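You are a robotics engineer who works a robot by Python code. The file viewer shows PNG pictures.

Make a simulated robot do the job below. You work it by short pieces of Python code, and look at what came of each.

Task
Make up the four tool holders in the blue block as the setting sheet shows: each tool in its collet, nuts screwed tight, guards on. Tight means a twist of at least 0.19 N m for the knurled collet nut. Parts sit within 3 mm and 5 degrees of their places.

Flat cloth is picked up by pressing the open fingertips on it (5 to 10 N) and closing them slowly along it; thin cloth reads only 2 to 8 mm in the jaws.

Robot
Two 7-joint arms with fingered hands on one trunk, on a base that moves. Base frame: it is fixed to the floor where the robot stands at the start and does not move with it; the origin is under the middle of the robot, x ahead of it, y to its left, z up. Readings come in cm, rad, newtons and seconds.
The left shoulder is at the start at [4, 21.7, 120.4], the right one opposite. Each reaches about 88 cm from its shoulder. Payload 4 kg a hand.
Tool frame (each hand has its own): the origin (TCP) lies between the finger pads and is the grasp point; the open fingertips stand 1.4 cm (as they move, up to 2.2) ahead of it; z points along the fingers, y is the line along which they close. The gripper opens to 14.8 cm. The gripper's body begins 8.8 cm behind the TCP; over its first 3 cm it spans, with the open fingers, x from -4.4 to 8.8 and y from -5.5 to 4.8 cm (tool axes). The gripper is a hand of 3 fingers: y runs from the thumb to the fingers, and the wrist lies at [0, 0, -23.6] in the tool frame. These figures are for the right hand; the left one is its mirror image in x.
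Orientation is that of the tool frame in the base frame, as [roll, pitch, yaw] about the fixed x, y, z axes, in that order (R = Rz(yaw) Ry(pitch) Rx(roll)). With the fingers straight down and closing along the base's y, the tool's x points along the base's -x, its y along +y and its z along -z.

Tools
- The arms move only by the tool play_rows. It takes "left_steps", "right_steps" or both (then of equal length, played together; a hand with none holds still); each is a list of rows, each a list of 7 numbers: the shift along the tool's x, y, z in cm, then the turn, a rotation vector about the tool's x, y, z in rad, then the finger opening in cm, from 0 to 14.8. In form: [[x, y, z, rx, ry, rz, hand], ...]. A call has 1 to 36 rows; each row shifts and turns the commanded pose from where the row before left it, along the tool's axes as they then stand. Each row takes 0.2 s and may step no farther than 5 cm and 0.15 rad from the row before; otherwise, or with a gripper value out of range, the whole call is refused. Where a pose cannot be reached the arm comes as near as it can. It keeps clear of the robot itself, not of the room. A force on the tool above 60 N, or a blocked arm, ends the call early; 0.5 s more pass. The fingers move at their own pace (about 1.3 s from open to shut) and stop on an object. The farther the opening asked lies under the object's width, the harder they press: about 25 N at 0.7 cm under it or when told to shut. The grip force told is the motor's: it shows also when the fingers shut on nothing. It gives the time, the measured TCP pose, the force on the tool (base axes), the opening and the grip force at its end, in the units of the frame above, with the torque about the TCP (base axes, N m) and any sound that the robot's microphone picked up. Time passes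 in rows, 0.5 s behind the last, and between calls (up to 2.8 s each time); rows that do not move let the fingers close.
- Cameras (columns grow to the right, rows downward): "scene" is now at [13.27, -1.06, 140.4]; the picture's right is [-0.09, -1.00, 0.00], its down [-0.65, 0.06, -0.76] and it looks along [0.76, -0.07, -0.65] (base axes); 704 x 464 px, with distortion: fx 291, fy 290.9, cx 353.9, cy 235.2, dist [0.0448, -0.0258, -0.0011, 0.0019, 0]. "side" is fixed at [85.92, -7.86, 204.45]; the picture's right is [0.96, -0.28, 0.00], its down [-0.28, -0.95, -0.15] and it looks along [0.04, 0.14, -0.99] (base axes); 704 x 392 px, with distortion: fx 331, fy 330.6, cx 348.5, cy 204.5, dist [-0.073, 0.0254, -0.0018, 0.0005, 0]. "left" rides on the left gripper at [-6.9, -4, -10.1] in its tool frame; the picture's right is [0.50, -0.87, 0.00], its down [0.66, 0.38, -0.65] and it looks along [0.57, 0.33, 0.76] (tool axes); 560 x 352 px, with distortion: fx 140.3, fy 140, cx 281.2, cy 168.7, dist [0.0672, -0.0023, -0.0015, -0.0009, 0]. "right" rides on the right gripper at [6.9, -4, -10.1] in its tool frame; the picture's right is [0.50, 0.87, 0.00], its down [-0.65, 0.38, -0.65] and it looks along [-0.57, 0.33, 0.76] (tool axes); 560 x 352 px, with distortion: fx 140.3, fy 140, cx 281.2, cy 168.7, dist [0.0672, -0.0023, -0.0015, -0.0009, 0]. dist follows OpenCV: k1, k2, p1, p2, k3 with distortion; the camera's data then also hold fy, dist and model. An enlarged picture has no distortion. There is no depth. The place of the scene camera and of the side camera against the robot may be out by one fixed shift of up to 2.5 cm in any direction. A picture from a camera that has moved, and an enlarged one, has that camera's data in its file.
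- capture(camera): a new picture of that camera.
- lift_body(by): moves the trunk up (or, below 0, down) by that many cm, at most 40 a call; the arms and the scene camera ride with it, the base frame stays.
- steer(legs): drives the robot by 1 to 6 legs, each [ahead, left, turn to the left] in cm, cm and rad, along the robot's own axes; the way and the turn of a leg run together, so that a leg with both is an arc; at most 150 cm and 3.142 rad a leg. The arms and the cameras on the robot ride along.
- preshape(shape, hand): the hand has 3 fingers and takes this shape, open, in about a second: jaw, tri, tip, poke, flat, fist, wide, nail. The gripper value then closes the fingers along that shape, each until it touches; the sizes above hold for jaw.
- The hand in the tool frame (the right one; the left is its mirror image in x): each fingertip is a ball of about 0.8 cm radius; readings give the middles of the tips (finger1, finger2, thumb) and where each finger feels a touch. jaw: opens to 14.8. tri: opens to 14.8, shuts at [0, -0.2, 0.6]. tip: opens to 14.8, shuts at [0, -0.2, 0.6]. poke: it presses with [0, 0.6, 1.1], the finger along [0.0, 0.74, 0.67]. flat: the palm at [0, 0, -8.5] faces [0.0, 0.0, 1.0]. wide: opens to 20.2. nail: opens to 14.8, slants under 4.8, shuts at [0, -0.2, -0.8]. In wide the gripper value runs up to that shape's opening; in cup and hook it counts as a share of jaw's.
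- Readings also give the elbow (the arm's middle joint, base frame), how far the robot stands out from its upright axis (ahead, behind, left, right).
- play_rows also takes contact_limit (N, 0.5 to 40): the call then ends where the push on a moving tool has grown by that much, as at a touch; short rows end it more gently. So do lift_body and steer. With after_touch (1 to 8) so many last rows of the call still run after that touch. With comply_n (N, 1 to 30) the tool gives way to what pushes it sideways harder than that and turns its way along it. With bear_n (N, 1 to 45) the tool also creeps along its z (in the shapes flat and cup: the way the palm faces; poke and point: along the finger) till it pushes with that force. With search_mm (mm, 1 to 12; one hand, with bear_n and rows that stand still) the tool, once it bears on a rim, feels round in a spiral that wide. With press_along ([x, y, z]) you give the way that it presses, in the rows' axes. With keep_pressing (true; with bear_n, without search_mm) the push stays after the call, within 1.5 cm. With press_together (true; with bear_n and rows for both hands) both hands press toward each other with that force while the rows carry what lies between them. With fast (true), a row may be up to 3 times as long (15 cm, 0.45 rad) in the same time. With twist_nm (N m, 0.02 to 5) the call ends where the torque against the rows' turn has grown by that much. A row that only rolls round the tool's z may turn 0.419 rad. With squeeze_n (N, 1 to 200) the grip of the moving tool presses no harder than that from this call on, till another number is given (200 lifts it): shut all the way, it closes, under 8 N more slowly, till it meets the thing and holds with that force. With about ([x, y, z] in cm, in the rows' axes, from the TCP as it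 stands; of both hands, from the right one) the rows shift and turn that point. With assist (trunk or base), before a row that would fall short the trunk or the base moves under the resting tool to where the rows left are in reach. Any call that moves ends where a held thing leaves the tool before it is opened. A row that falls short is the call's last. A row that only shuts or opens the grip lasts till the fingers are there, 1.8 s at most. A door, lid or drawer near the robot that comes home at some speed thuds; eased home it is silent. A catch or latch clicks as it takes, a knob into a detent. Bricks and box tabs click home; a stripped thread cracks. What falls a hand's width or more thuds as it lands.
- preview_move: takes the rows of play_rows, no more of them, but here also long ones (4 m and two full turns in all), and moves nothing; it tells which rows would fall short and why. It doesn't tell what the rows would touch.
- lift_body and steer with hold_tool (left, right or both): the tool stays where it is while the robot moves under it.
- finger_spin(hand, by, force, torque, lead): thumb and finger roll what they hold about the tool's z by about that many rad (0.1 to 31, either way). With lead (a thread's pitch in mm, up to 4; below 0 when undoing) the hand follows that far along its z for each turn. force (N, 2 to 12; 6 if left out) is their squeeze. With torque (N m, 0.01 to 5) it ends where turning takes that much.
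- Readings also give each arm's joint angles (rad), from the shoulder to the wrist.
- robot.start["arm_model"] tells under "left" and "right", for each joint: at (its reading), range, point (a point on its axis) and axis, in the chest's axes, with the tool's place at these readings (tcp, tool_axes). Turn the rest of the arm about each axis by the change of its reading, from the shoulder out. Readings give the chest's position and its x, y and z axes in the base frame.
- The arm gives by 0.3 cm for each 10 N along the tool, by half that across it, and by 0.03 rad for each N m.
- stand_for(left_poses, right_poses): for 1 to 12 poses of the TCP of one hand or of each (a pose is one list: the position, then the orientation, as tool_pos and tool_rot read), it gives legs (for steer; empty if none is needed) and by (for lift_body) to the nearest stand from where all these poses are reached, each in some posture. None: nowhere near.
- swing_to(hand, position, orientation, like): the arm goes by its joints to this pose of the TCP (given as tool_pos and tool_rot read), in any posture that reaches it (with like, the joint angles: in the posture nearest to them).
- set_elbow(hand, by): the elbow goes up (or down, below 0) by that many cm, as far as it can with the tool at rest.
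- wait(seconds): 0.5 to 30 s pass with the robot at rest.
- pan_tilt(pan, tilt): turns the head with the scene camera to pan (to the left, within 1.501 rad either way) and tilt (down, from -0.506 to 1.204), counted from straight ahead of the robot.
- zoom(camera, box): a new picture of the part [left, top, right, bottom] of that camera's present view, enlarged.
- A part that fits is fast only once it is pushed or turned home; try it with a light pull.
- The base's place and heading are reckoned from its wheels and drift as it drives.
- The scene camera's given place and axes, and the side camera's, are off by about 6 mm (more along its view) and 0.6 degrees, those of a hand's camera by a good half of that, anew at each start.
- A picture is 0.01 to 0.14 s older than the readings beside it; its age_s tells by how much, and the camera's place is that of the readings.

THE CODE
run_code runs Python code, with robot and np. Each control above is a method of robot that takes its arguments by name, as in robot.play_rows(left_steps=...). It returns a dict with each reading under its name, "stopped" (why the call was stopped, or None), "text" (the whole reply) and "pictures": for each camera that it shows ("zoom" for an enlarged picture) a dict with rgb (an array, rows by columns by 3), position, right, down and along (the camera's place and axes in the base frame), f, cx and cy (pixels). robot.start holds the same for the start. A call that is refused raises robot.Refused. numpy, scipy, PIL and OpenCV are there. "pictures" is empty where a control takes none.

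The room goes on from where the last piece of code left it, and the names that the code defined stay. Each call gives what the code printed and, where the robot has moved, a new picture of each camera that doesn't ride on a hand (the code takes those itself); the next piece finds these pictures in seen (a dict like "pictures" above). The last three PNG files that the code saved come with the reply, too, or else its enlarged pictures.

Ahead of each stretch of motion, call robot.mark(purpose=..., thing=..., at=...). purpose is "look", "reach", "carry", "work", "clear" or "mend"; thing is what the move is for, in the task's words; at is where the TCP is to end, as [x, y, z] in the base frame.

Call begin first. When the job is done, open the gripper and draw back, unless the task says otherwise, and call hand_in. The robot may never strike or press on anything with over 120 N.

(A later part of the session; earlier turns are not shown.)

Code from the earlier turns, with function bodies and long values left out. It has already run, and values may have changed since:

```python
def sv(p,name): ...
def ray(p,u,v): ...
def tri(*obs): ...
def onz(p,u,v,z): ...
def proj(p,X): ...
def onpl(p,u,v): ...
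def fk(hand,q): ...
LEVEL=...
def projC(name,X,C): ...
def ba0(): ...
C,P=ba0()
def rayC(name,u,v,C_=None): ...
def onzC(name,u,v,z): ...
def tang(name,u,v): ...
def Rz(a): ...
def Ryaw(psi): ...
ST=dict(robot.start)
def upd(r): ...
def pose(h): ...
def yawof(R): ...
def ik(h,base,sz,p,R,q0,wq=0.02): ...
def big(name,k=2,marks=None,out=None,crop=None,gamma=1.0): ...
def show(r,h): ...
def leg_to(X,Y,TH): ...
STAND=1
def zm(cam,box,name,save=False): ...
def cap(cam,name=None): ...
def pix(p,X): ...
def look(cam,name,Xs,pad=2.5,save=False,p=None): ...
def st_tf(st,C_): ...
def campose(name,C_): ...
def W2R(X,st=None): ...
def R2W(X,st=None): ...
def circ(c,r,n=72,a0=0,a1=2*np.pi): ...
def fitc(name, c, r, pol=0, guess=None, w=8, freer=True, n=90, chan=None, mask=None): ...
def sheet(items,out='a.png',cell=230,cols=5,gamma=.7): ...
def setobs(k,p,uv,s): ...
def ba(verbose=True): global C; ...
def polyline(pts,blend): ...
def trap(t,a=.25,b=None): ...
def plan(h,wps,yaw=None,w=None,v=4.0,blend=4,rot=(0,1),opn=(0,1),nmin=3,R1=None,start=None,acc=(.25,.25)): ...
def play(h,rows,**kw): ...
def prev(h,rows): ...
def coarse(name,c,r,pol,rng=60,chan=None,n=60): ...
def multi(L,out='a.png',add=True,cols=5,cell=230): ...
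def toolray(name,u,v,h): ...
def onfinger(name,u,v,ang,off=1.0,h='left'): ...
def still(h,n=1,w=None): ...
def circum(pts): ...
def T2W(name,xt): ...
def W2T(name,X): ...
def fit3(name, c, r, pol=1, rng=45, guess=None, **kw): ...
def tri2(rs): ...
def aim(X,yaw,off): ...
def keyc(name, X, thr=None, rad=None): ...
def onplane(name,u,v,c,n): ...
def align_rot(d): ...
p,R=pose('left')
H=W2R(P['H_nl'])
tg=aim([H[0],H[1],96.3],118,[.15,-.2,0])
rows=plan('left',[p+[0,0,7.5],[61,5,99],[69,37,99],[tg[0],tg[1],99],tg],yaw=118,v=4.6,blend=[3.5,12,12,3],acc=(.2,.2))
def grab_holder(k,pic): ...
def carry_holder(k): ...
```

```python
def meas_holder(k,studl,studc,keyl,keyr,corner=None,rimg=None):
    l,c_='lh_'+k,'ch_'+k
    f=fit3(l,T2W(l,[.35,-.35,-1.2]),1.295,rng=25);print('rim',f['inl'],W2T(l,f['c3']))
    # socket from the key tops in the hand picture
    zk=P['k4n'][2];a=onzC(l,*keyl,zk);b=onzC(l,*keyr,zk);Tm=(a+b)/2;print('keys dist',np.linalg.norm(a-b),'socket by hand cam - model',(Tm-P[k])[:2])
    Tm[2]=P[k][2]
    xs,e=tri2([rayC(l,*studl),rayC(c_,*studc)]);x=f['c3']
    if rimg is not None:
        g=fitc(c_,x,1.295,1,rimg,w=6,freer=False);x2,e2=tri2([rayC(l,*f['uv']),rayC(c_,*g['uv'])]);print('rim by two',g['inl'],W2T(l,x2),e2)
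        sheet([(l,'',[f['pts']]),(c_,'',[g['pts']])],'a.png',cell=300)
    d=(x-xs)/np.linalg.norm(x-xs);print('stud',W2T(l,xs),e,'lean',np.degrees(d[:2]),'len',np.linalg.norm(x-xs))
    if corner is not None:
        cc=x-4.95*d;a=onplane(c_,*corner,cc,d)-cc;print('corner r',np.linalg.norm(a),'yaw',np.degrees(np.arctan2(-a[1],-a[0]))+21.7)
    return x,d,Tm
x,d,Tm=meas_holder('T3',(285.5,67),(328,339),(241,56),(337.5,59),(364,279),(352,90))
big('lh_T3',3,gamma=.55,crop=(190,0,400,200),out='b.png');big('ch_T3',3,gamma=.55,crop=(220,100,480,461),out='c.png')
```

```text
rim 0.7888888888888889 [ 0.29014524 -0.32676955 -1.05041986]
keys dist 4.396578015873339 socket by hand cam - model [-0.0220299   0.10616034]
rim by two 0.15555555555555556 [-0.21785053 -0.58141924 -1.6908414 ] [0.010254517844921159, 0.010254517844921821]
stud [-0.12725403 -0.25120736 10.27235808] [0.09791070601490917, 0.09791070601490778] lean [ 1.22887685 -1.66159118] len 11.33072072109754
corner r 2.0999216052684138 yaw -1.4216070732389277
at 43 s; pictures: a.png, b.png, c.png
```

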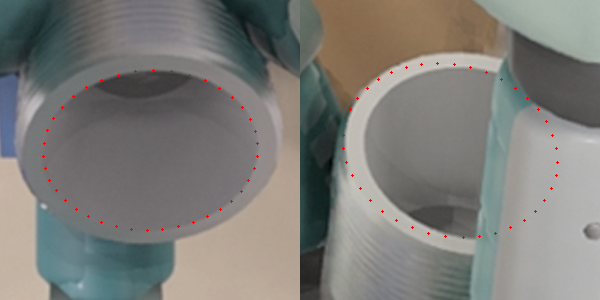

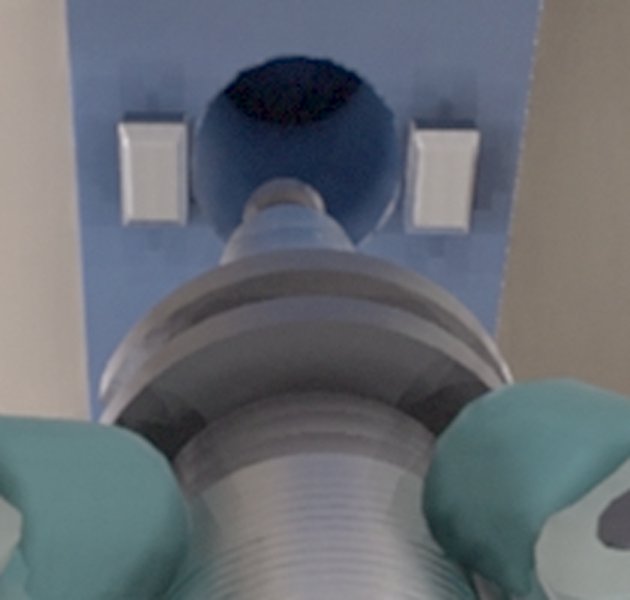

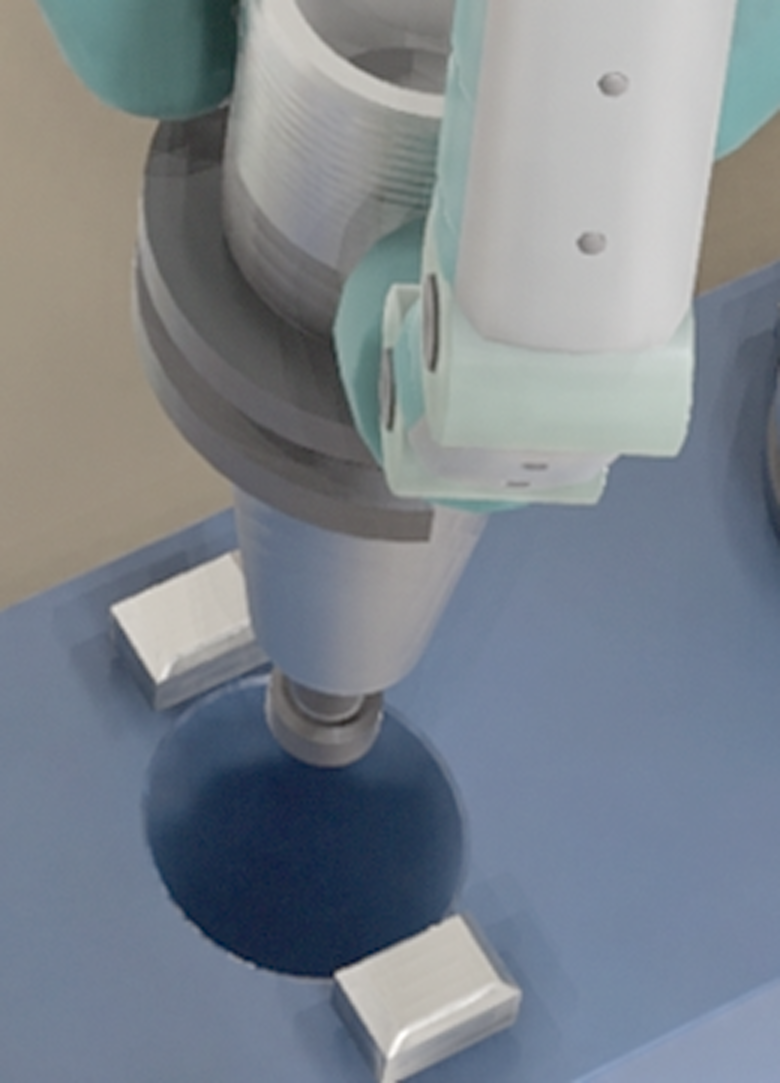

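```python
def seat_holder(k,x,d,Tm,dyaw=0):
    p,R=pose('left');Rs,_=st_tf(STAND,C)
    Q=Rz(np.radians(dyaw))@align_rot(Rs.T@d);Rn=Q@R;c=W2R(x-5.05*d);seat=W2R(Tm)+Q@(p-c);print('seat TCP',seat)
    robot.mark(purpose='carry',thing='tool holder into '+k,at=seat.tolist());y=np.degrees(yawof(Rn))
    play('left',plan('left',[seat+[0,0,6.5],seat+[0,0,1.6]],yaw=y,R1=Rn,v=2,rot=(0,.6),blend=2,acc=(.25,.1)))
    p,R=pose('left')
    play('left',plan('left',[p+[0,0,-2.2]],R1=R,v=.4,acc=(.01,.01)),contact_limit=9)
    p,R=pose('left');look('scene','cs_'+k,[p+[0,0,0],p+[0,0,-5]],4)
    big('cs_'+k,2,gamma=.55,out='b.png',marks=[(projC('cs_'+k,circ(P[k],2.3,60),C),(255,0,0))])
seat_holder('T3',x,d,Tm,-.3)
```

```text
seat TCP [59.24533626 -9.76566182 91.57614275]
t 44.3 stop: None | pos [59.19 -9.76 93.05] yaw 119.7 tilt [ 1.19 -1.56] F [-0.2, 0.3, -4.1] T [0.03, 0.04, 0.02] w 2.99 g 20.4
   q [1.381, -0.03, -1.47, 1.635, -2.484, 2.054, 1.848] elbow [67.65, 17.6, 114.17] tips [[-1.29, 0.77, 0.44], [1.79, 1.06, 0.43], [0.0, -2.38, 0.53]] chest [24.61, 15.61, 120.7]
   >> left_touch: [[-0.97, 0.63, 0.48], [1.4, 0.72, 0.51], [0.07, -1.92, 0.52]] | left joints allow a turn about the tool's z of: [5.061, -1.396]
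t 45.8 stop: None | pos [59.3  -9.76 91.2 ] yaw 119.7 tilt [ 1.21 -1.95] F [-0.1, -3.5, 2.2] T [-0.02, 0.07, -0.04] w 3.07 g 19.1
   q [1.346, -0.028, -1.487, 1.627, -2.505, 2.021, 1.855] elbow [67.52, 17.98, 112.72] tips [[-1.3, 0.81, 0.48], [1.95, 1.12, 0.55], [0.0, -2.35, 0.52]] chest [24.56, 15.56, 120.71]
   >> left_touch: [[-0.82, 0.59, 0.44], [1.53, 0.76, 0.52], [0.04, -1.89, 0.51]] | left joints allow a turn about the tool's z of: [5.061, -1.396]
at 46 s; pictures: scene, side, b.png
```

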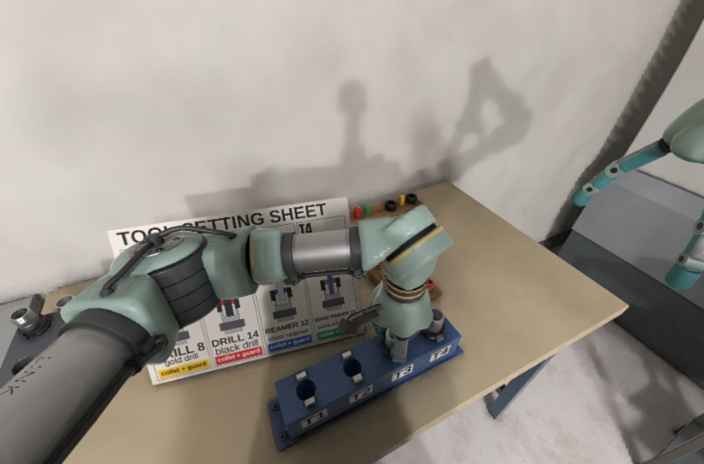

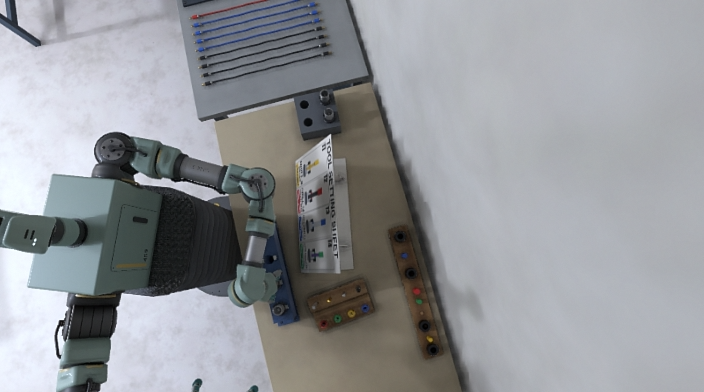

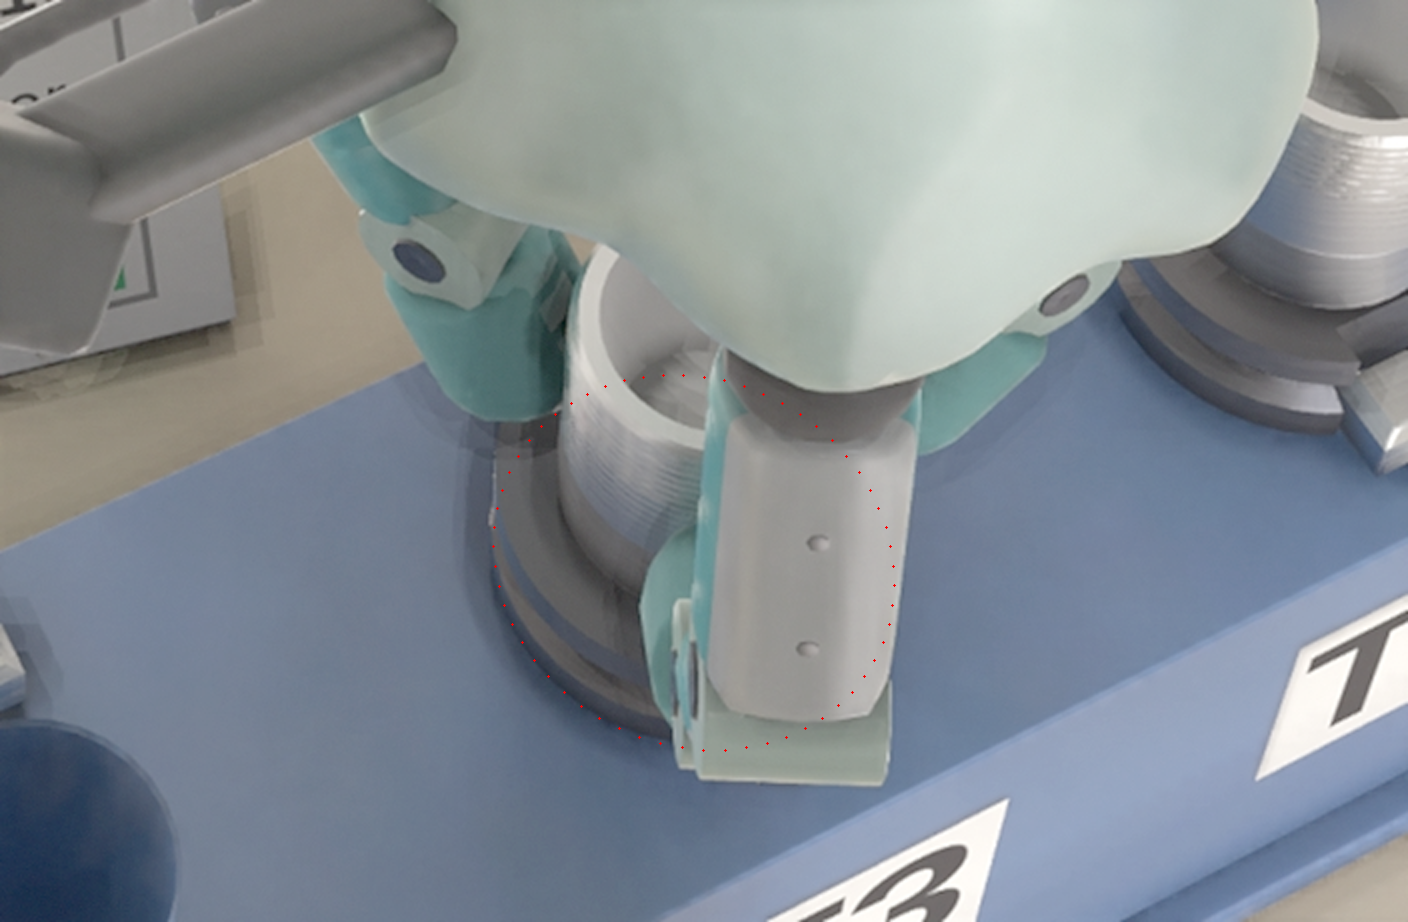

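```python
def next_holder(kprev,k,knext):
    p,R=pose('left');H=W2R(P[k]);tg=aim([H[0],H[1],96.3],118,[.12,-.2,0])
    robot.mark(purpose='clear',thing='tool holder in '+kprev,at=(p+[0,0,5]).tolist())
    play('left',still('left',1,5.6))
    robot.mark(purpose='reach',thing='tool holder for '+knext,at=[tg[0],tg[1],91.3])
    rows=plan('left',[p+[0,0,7.5],[70,36,99],[tg[0],tg[1],99],tg],yaw=118,v=4.6,blend=[3.5,16,3],acc=(.2,.2))
    t=prev('left',rows);assert 'every row is in reach' in t
    play('left',rows)
    look('left','la_'+k,[W2R(P[k])],2.6)
    look('scene','cd_'+kprev,[W2R(P[kprev])+[0,0,3]],5,True)
next_holder('T3','H_fr','T2')
grab_holder('H_fr','la_H_fr')
carry_holder('T2')
```

```text
t 48.3 stop: None | pos [59.34 -9.78 91.21] yaw 119.7 tilt [ 1.21 -1.95] F [0.1, -0.1, -0.4] T [0.01, -0.02, -0.01] w 5.51 g 0.0
   q [1.347, -0.031, -1.489, 1.62, -2.503, 2.021, 1.854] elbow [67.66, 17.55, 113.18] tips [[-3.05, 1.73, 0.58], [3.1, 1.82, 0.64], [0.01, -3.63, 0.56]] chest [24.56, 15.64, 120.71]
   >> left joints allow a turn about the tool's z of: [5.061, -1.396]
preview(21 rows): every row is in reach
left fingertips at the last pose, as now bent (base frame): [[90.9, 44.2, 95.5], [93.7, 38.7, 95.5], [97.0, 44.0, 95.5]]
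t 53.5 stop: None | pos [93.97 42.36 95.97] yaw 118.2 tilt [-0.07  0.09] F [-0.5, 0.5, -0.1] T [0.01, -0.02, 0.0] w 5.59 g 0.1
   q [1.504, 0.991, -1.482, 1.11, -2.244, 1.929, 0.365] elbow [67.24, 53.19, 119.73] tips [[-3.09, 1.81, 0.66], [3.1, 1.82, 0.64], [0.01, -3.63, 0.56]] chest [24.73, 16.0, 120.85]
   >> left joints allow a turn about the tool's z of: [3.491, -2.967]
H_fr 0.9111111111111111 [94.26658973 42.39566499 92.42910965] [94.16982142 42.28504101 92.62200992]
t 56.8 stop: None | pos [93.96 42.43 91.44] yaw 117.8 tilt [-0.18  0.03] F [-1.1, -0.3, 0.3] T [-0.01, 0.02, 0.01] w 2.8 g 13.9
   q [1.401, 0.976, -1.452, 1.084, -2.217, 1.822, 0.396] elbow [67.75, 52.78, 117.13] tips [[-1.5, 0.94, 0.62], [1.9, 1.09, 0.57], [-0.04, -2.27, 0.54]] chest [24.73, 16.03, 120.84]
   >> left_touch: [[-1.0, 0.6, 0.63], [1.54, 0.84, 0.54], [0.14, -1.85, 0.56]] | left joints allow a turn about the tool's z of: [3.491, -2.793]
(array([ 0.36, -0.26]), 1.61)
rim tool 0.8666666666666667 [ 0.21014517 -0.2016589  -1.03516456]
preview(26 rows): every row is in reach
left fingertips at the last pose, as now bent (base frame): [[58.0, -0.7, 99.7], [59.6, -3.8, 99.7], [61.5, -0.4, 99.7]]
t 63.2 stop: None | pos [ 59.6   -1.53 100.21] yaw 120.2 tilt [0.33 0.19] F [-0.8, 0.2, -3.9] T [0.02, 0.04, -0.01] w 2.8 g 20.2
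   q [1.508, 0.154, -1.396, 1.908, -2.351, 2.182, 1.89] elbow [70.88, 23.47, 118.98] tips [[-1.26, 0.83, 0.45], [1.9, 1.09, 0.57], [0.01, -2.32, 0.52]] chest [24.77, 15.63, 120.98]
   >> left_touch: [[-0.86, 0.54, 0.47], [1.62, 0.76, 0.59], [0.15, -1.79, 0.53]] | left joints allow a turn about the tool's z of: [5.061, -1.396]
at 63 s; pictures: scene, side, cd_T3.png, lh_T2.png, ch_T2.png
```

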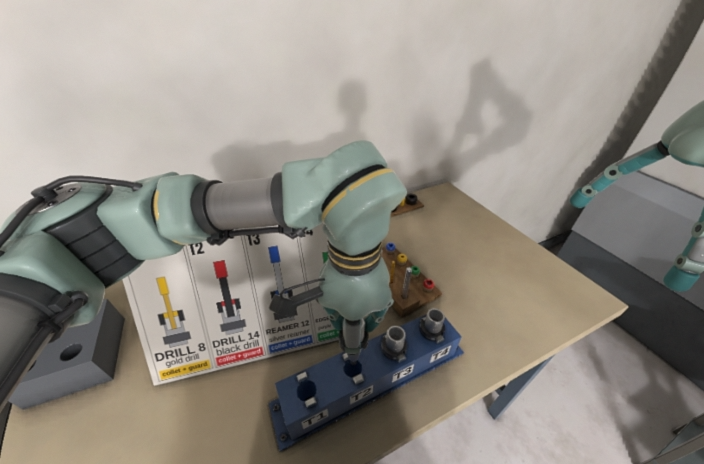

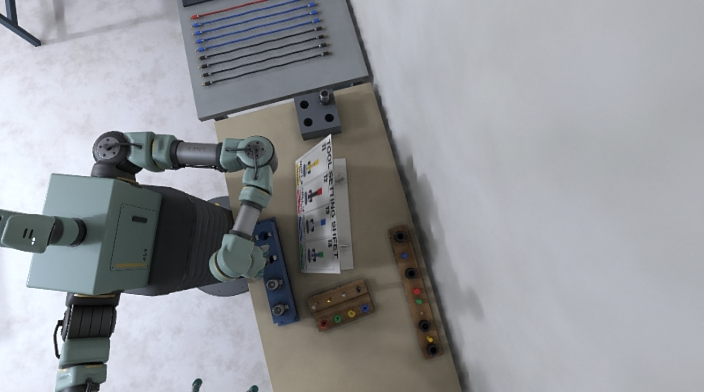

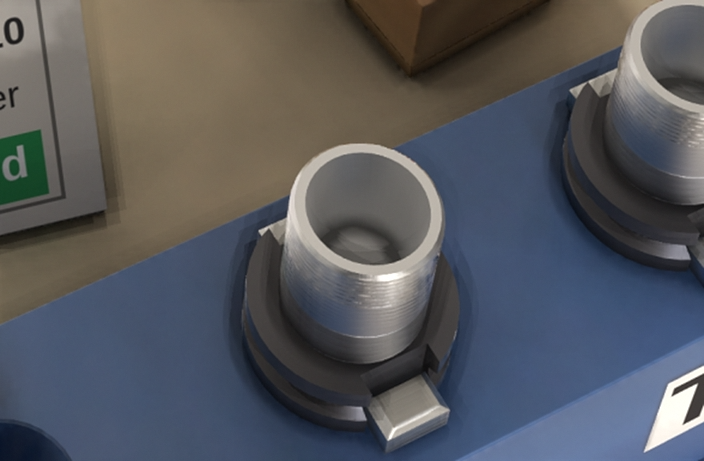

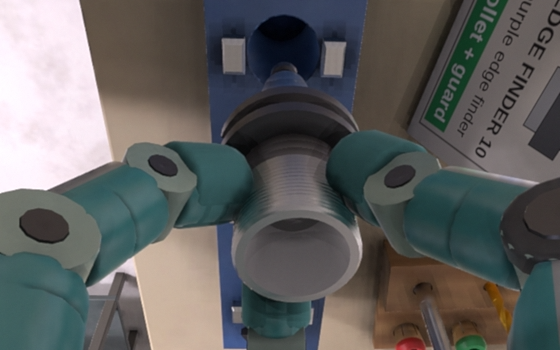

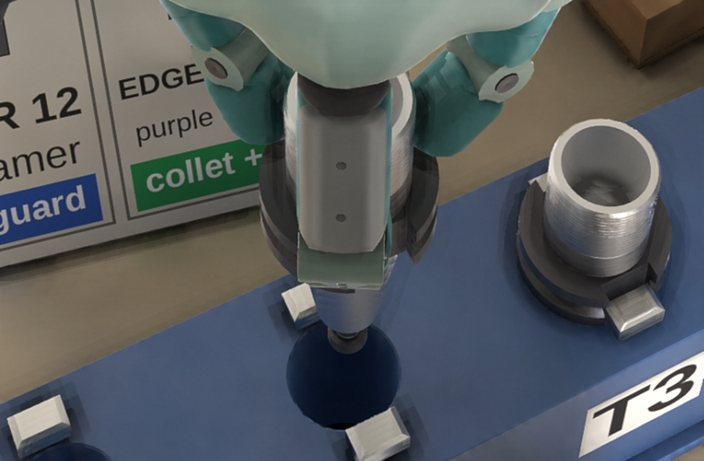

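```python
x,d,Tm=meas_holder('T2',(283.5,68),(346,339),(233.5,55),(334,58))
cc=x-4.95*d;a=onplane('ch_T2',416,262,cc,d)-cc;print('right corner',np.linalg.norm(a),np.degrees(np.arctan2(-a[1],-a[0]))-21.7)
assert np.abs(np.degrees(d[:2])).max()<4 and np.abs((Tm-P['T2'])[:2]).max()<.4
seat_holder('T2',x,d,Tm,-.8)
```

```text
rim 0.7222222222222222 [ 0.42053765 -0.22487967 -1.03870004]
keys dist 4.451623965312518 socket by hand cam - model [-0.03802057  0.14513277]
stud [ 0.0398725  -0.21782986 10.55060285] [0.10011234417886276, 0.10011234417886368] lean [ 0.65968595 -1.79448463] len 11.595555061426541
right corner 2.160186933194298 3.455685987737901
seat TCP [59.4894472  -1.09354286 91.58003391]
t 64.9 stop: None | pos [59.49 -1.09 93.4 ] yaw 119.3 tilt [ 0.92 -1.72] F [0.7, 1.1, -4.5] T [0.0, 0.02, -0.02] w 2.8 g 20.1
   q [1.372, 0.188, -1.473, 1.951, -2.464, 2.068, 1.932] elbow [70.64, 25.09, 114.3] tips [[-1.26, 0.83, 0.45], [1.9, 1.09, 0.57], [0.01, -2.32, 0.52]] chest [24.77, 15.65, 120.98]
   >> left_touch: [[-0.9, 0.69, 0.57], [1.55, 0.79, 0.62], [0.09, -1.81, 0.54]] | left joints allow a turn about the tool's z of: [5.236, -1.396]
t 66.8 stop: None | pos [59.47 -1.23 91.32] yaw 119.4 tilt [ 0.99 -1.94] F [0.7, -3.5, 3.6] T [-0.01, 0.04, -0.01] w 2.81 g 19.6
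   q [1.335, 0.192, -1.497, 1.946, -2.496, 2.037, 1.939] elbow [70.39, 25.08, 112.85] tips [[-1.23, 0.92, 0.45], [1.95, 1.18, 0.5], [0.0, -2.24, 0.56]] chest [24.68, 15.52, 121.03]
   >> left_touch: [[-0.91, 0.61, 0.51], [1.56, 0.9, 0.59], [0.09, -1.82, 0.5]] | left joints allow a turn about the tool's z of: [5.411, -1.396]
at 67 s; pictures: scene, side, b.png
```

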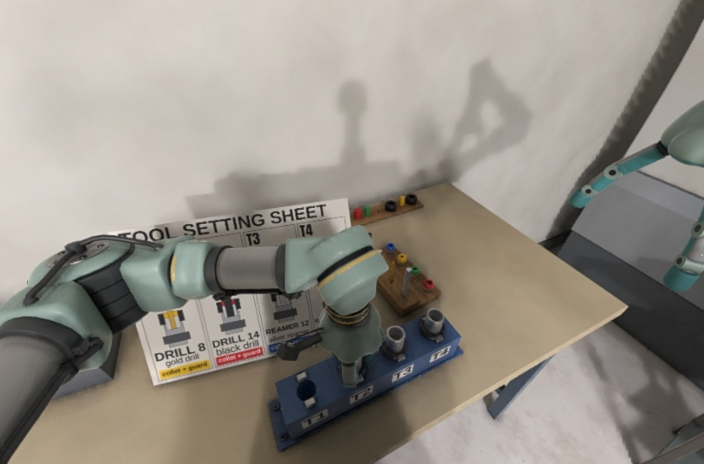

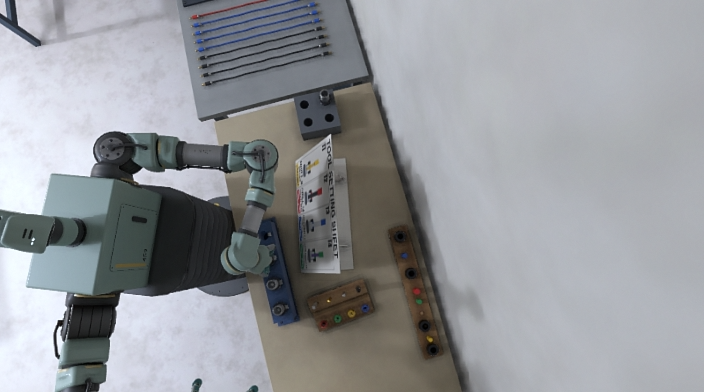

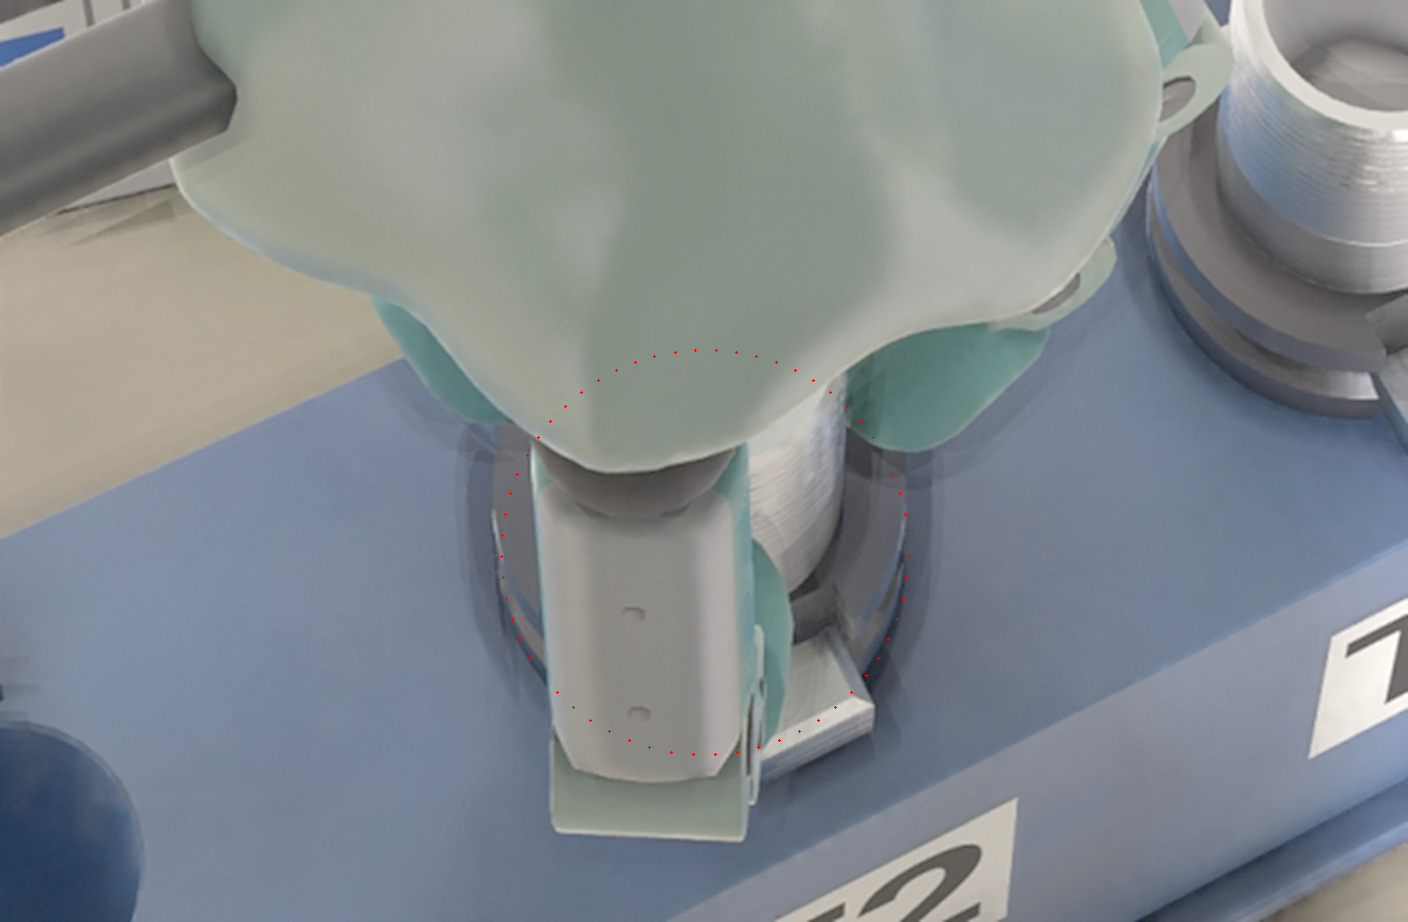

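```python
next_holder('T2','H_fl','T1')
grab_holder('H_fl','la_H_fl')
p,R=pose('left');T=W2R(P['T1']);tg=aim([T[0],T[1],100.3],119.8,[.15,-.25,0])
robot.mark(purpose='carry',thing='tool holder to T1',at=[tg[0],tg[1],91.4])
rows=plan('left',[p+[0,0,11],[70,37,102.3],tg],yaw=119.8,v=3.6,blend=[3,16],rot=(.25,.9),acc=(.25,.2))
t=prev('left',rows);assert 'every row is in reach' in t
play('left',rows)
p,R=pose('left');k='T1'
look('left','lh_'+k,[p+[0,0,1],p+[0,0,-13]],2.5,True);look('scene','ch_'+k,[p+[0,0,0],p+[0,0,-13]],3,True)
```

```text
t 68.8 stop: None | pos [59.51 -1.22 91.37] yaw 119.4 tilt [ 0.99 -1.94] F [0.5, 0.8, 0.6] T [-0.01, 0.02, -0.01] w 5.63 g 0.0
   q [1.337, 0.19, -1.497, 1.941, -2.494, 2.039, 1.937] elbow [70.44, 25.28, 113.01] tips [[-3.1, 1.75, 0.64], [3.06, 1.78, 0.63], [0.01, -3.59, 0.63]] chest [24.8, 15.67, 120.96]
   >> left joints allow a turn about the tool's z of: [5.236, -1.396]
preview(20 rows): every row is in reach
left fingertips at the last pose, as now bent (base frame): [[91.3, 51.4, 95.5], [94.2, 45.9, 95.4], [97.5, 51.2, 95.5]]
t 74.0 stop: None | pos [94.26 49.56 95.97] yaw 117.8 tilt [-0.08  0.22] F [-0.7, -0.1, 0.2] T [-0.01, 0.04, 0.0] w 5.71 g 0.1
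   q [1.513, 1.052, -1.494, 0.979, -2.232, 1.918, 0.173] elbow [66.59, 55.15, 119.95] tips [[-3.1, 1.75, 0.64], [3.06, 1.78, 0.63], [0.01, -3.59, 0.63]] chest [24.8, 15.97, 120.47]
   >> left joints allow a turn about the tool's z of: [3.142, -2.967]
H_fl 0.9444444444444444 [94.68683013 49.42772116 92.48933655] [94.69990237 49.45874607 92.62194377]
t 77.3 stop: None | pos [94.54 49.45 91.49] yaw 117.8 tilt [-0.13  0.32] F [-1.5, 0.8, 0.1] T [-0.01, -0.03, 0.01] w 3.14 g 14.1
   q [1.407, 1.031, -1.459, 0.942, -2.192, 1.81, 0.209] elbow [66.75, 54.28, 117.8] tips [[-1.46, 0.84, 0.51], [1.81, 0.95, 0.52], [0.02, -2.47, 0.54]] chest [24.81, 15.98, 120.47]
   >> left_touch: [[-1.16, 0.57, 0.48], [1.43, 0.68, 0.52], [0.03, -2.0, 0.49]] | left joints allow a turn about the tool's z of: [3.142, -2.967]
(array([ 0.18, -0.37]), 1.64)
rim tool 0.9444444444444444 [ 0.03162242 -0.26030372 -0.97236159]
preview(25 rows): every row is in reach
left fingertips at the last pose, as now bent (base frame): [[58.6, 7.7, 100.1], [60.1, 4.8, 100.1], [62.2, 8.1, 100.1]]
t 83.8 stop: None | pos [ 59.96   6.9  100.59] yaw 120.1 tilt [ 0.02 -0.45] F [-1.0, 1.0, -3.4] T [0.02, 0.06, 0.01] w 3.09 g 20.1
   q [1.511, 0.377, -1.354, 2.173, -2.283, 2.187, 1.929] elbow [72.7, 31.59, 118.9] tips [[-1.4, 0.78, 0.49], [1.61, 0.97, 0.5], [0.05, -2.51, 0.46]] chest [24.79, 15.75, 120.2]
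   >> left_touch: [[-0.99, 0.6, 0.54], [1.37, 0.7, 0.54], [0.1, -2.02, 0.46]] | left joints allow a turn about the tool's z of: [5.236, -1.571]
at 84 s; pictures: scene, side, cd_T2.png, lh_T1.png, ch_T1.png
```

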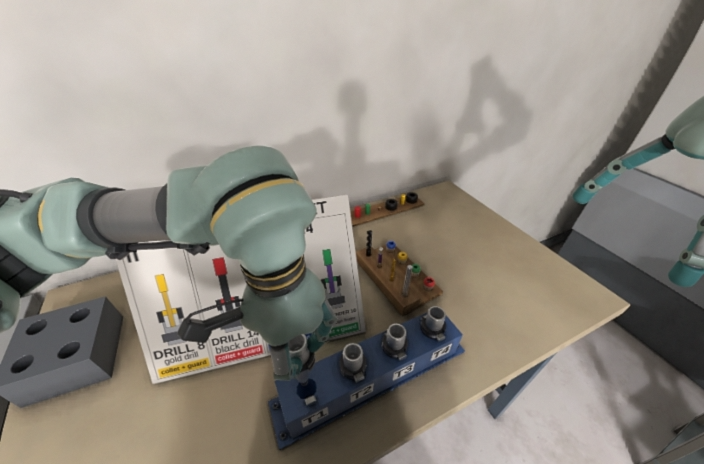

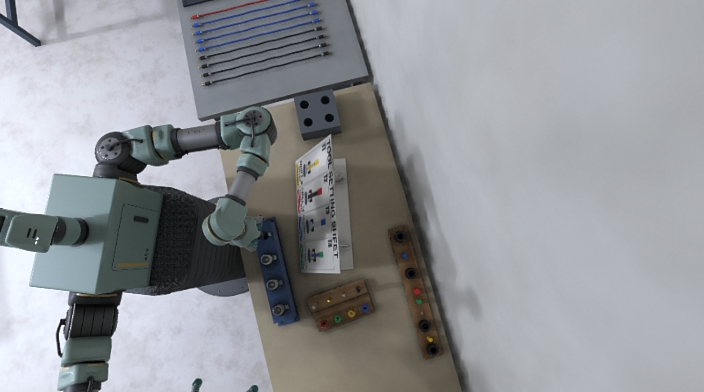

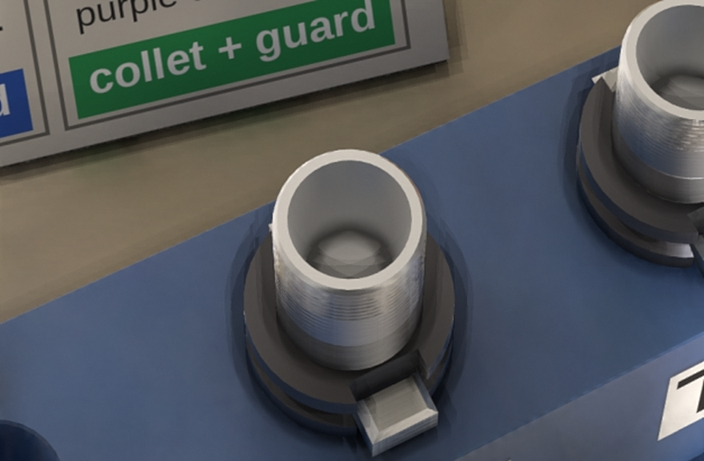

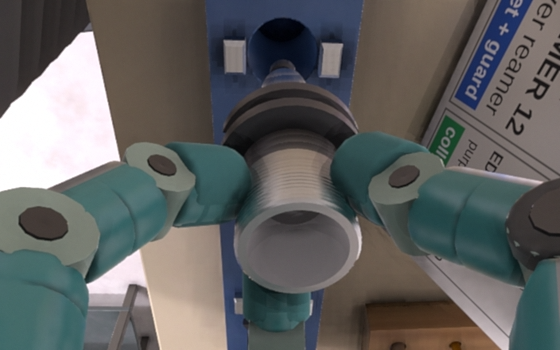

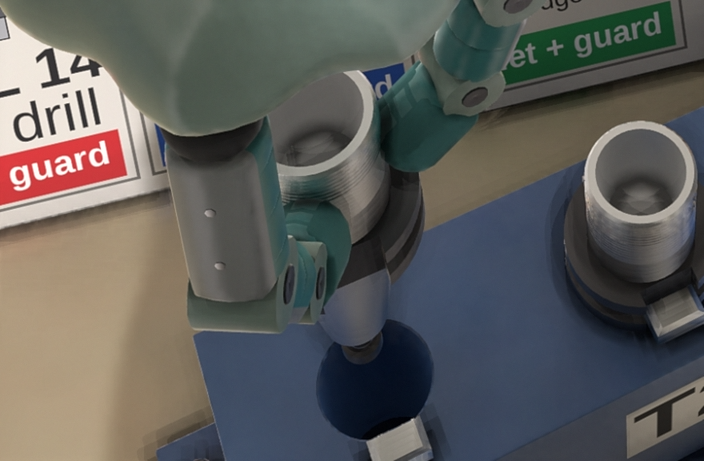

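```python
x,d,Tm=meas_holder('T1',(282,66),(362,347),(234.5,56),(331,59))
assert np.abs(np.degrees(d[:2])).max()<4 and np.abs((Tm-P['T1'])[:2]).max()<.4
seat_holder('T1',x,d,Tm,-.7)
```

```text
rim 0.7 [ 0.38078099 -0.25121728 -0.6925411 ]
keys dist 4.403993057881645 socket by hand cam - model [-0.07879515 -0.0384968 ]
stud [-0.28570611 -0.26007669 10.49534447] [0.0572283653405333, 0.05722836534054615] lean [ 1.65696698 -2.51410015] len 11.207723545759999
seat TCP [59.68011618  7.13103951 91.91719788]
t 85.3 stop: None | pos [59.77  7.02 93.58] yaw 119.4 tilt [ 1.57 -2.73] F [-0.2, 0.0, -4.7] T [-0.01, 0.03, -0.03] w 3.11 g 20.2
   q [1.374, 0.403, -1.459, 2.224, -2.454, 2.077, 1.983] elbow [72.03, 32.8, 113.66] tips [[-1.39, 0.84, 0.52], [1.72, 1.04, 0.49], [0.05, -2.51, 0.46]] chest [24.8, 15.74, 120.2]
   >> left_touch: [[-1.04, 0.61, 0.53], [1.41, 0.7, 0.53], [0.11, -1.94, 0.44]] | left joints allow a turn about the tool's z of: [5.411, -1.396]
t 86.9 stop: None | pos [59.75  6.96 91.54] yaw 119.3 tilt [ 1.76 -2.82] F [0.4, -0.5, 0.0] T [0.05, 0.06, 0.01] w 3.11 g 20.1
   q [1.337, 0.41, -1.489, 2.217, -2.494, 2.047, 1.986] elbow [71.97, 33.13, 112.58] tips [[-1.39, 0.84, 0.52], [1.72, 1.04, 0.49], [0.05, -2.51, 0.46]] chest [24.75, 15.73, 120.21]
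   >> left_touch: [[-1.04, 0.59, 0.57], [1.45, 0.76, 0.45], [0.08, -1.86, 0.48]] | left joints allow a turn about the tool's z of: [5.585, -1.396]
at 87 s; pictures: scene, side, b.png
```

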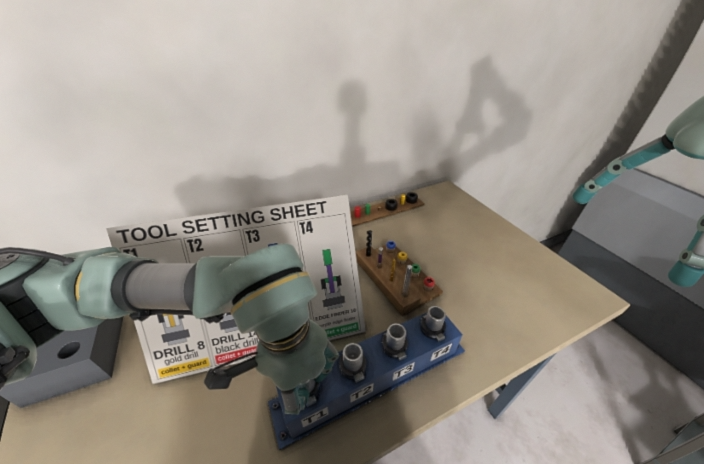

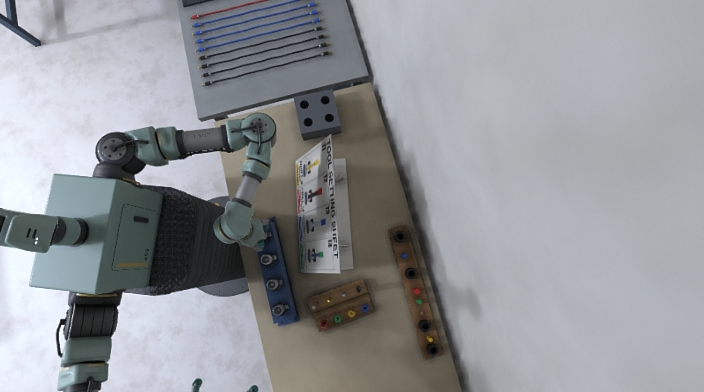

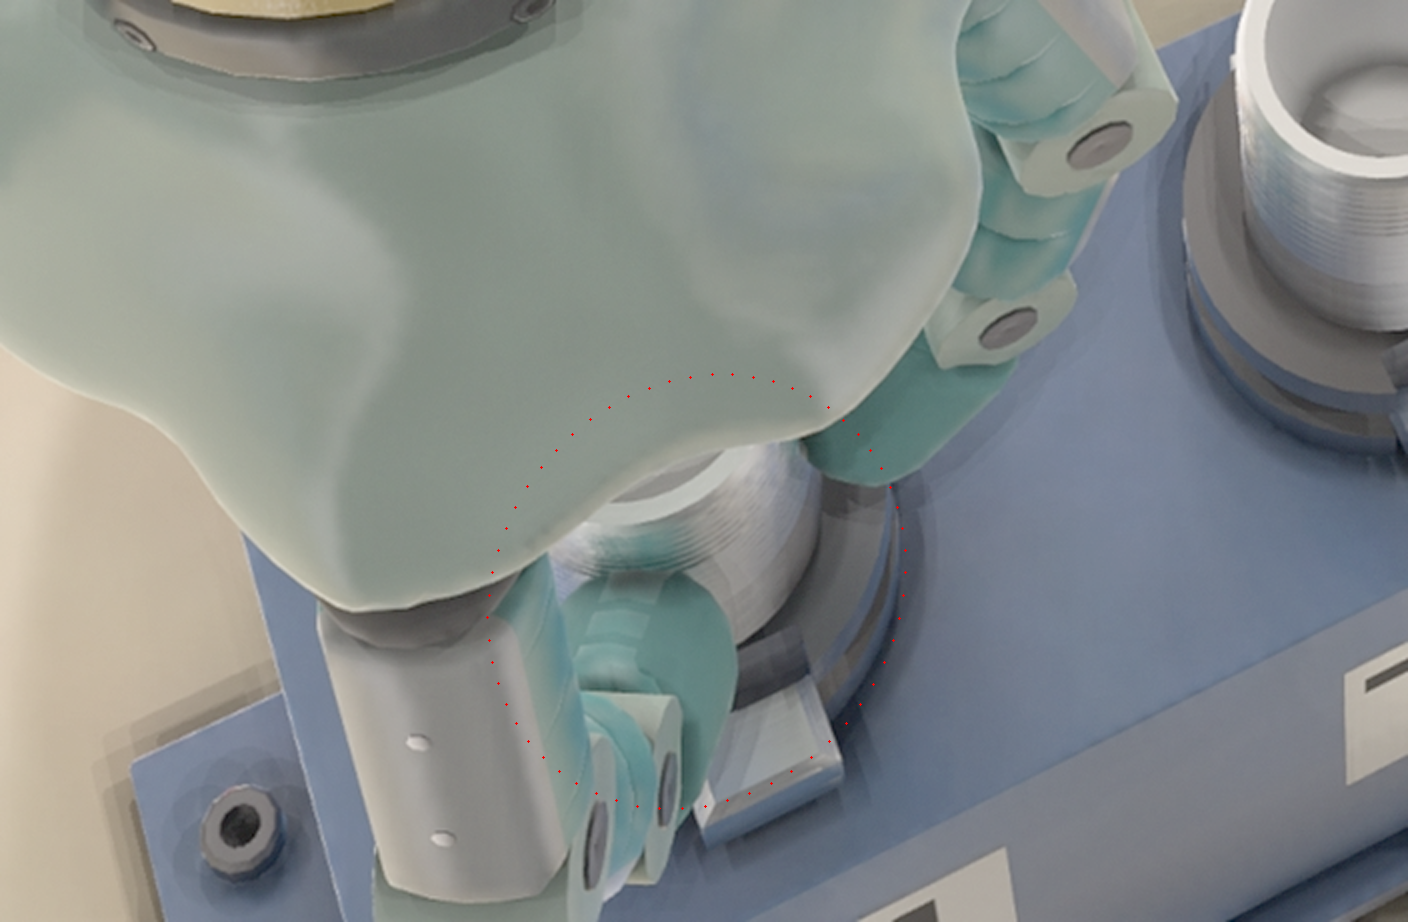

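```python
p,R=pose('left')
robot.mark(purpose='clear',thing='tool holder in T1',at=[61,27,110])
play('left',still('left',1,5.6))
rows=plan('left',[p+[0,0,9],[61,27,110]],yaw=105,v=4,blend=5,rot=(.3,1))
t=prev('left',rows);assert 'every row is in reach' in t
play('left',rows)
cap('left','a.png')
look('scene','c9_T12',[W2R(P['T1'])+[0,0,3],W2R(P['T2'])+[0,0,3]],4.5,True)
look('scene','c9_T34',[W2R(P['T3'])+[0,0,3],W2R(P['T4'])+[0,0,3]],4.5)
look('side','s9_T12',[P['T1']+[0,0,3],P['T2']+[0,0,3]],4.5)
look('side','s9_T34',[P['T3']+[0,0,3],P['T4']+[0,0,3]],4.5)
for i in '1234': P['N'+i]=P['T'+i]+[0,0,5.1]
multi([('N'+i,c+('9_T12' if i in'12' else '9_T34'),1.295,1,None,dict(rng=15)) for c in 'cs' for i in '1234'],'b.png',cols=4)
LEVEL.append(['N1','N2','N3','N4']);ba()
for i in '1234': print(i,np.round(P['N'+i],2),np.round(P['N'+i]-P['T'+i],2))
```

```text
t 89.0 stop: None | pos [59.78  6.99 91.56] yaw 119.3 tilt [ 1.86 -2.77] F [0.3, 0.4, 0.0] T [0.01, 0.02, 0.01] w 5.7 g 0.1
   q [1.337, 0.408, -1.489, 2.217, -2.494, 2.047, 1.986] elbow [72.11, 33.0, 112.71] tips [[-2.93, 1.78, 0.58], [3.09, 1.79, 0.59], [-0.06, -3.65, 0.5]] chest [24.75, 15.76, 120.2]
   >> left joints allow a turn about the tool's z of: [5.585, -1.396]
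preview(11 rows): every row is in reach
left fingertips at the last pose, as now bent (base frame): [[58.5, 29.6, 109.1], [60.1, 23.7, 109.1], [64.5, 28.1, 109.2]]
t 91.8 stop: None | pos [ 61.04  27.11 109.71] yaw 105.3 tilt [ 0.01 -0.17] F [-0.4, 0.8, 0.4] T [-0.01, 0.01, -0.02] w 5.65 g 0.0
   q [1.749, 0.99, -1.199, 2.447, -1.929, 2.281, 1.353] elbow [67.32, 53.4, 125.47] tips [[-3.13, 1.83, 0.61], [3.09, 1.79, 0.59], [-0.03, -3.44, 0.54]] chest [24.6, 15.81, 120.31]
   >> left joints allow a turn about the tool's z of: [4.363, -1.92]
N1 c9_T12 uv [192.2 283.8] r 1.285 inl 1.0 d [0.09 0.02]
N2 c9_T12 uv [496.6 149.4] r 1.285 inl 1.0 d [-0.02  0.07]
N3 c9_T34 uv [231.9 266.1] r 1.285 inl 1.0 d [0.06 0.09]
N4 c9_T34 uv [509.6 138.5] r 1.284 inl 1.0 d [0.08 0.02]
N1 s9_T12 uv [336.9 107.3] r 1.283 inl 1.0 d [ 0.09 -0.  ]
N2 s9_T12 uv [377.6 299.5] r 1.282 inl 1.0 d [-0.02  0.04]
N3 s9_T34 uv [333.7 117.6] r 1.282 inl 1.0 d [0.06 0.03]
N4 s9_T34 uv [377.4 309.5] r 1.28 inl 0.98 d [ 0.07 -0.03]
cost 27.0 n 145
scene [-0.01 -0.19  1.18] [ 0.0006  0.0023 -0.0002] sd [0.3  0.32 0.43]
side [-0.34  0.07  0.03] [ 0.0054 -0.0027 -0.0009] sd [0.33 0.31 0.41]
left [-0.05 -0.04  0.21] [ 0.0002 -0.0024 -0.0023] sd [0.07 0.12 0.14]
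right [ 0.21  0.2  -0.21] [-0.0007  0.0005  0.0024] sd [0.14 0.15 0.16]
shift [ 1.3  -0.14 -1.73] {1: ([-0.1004, -0.0345, 0.0046], [0.03, 0.06, 0.01])}
1 [60.17  7.14 92.67] [0.09 0.02 5.08]
2 [59.88 -1.27 92.67] [-0.01  0.06  5.08]
3 [59.75 -9.74 92.67] [0.07 0.06 5.07]
4 [ 59.59 -18.27  92.67] [ 0.09 -0.01  5.08]
at 92 s; pictures: scene, side, a.png, c9_T12.png, b.png
```

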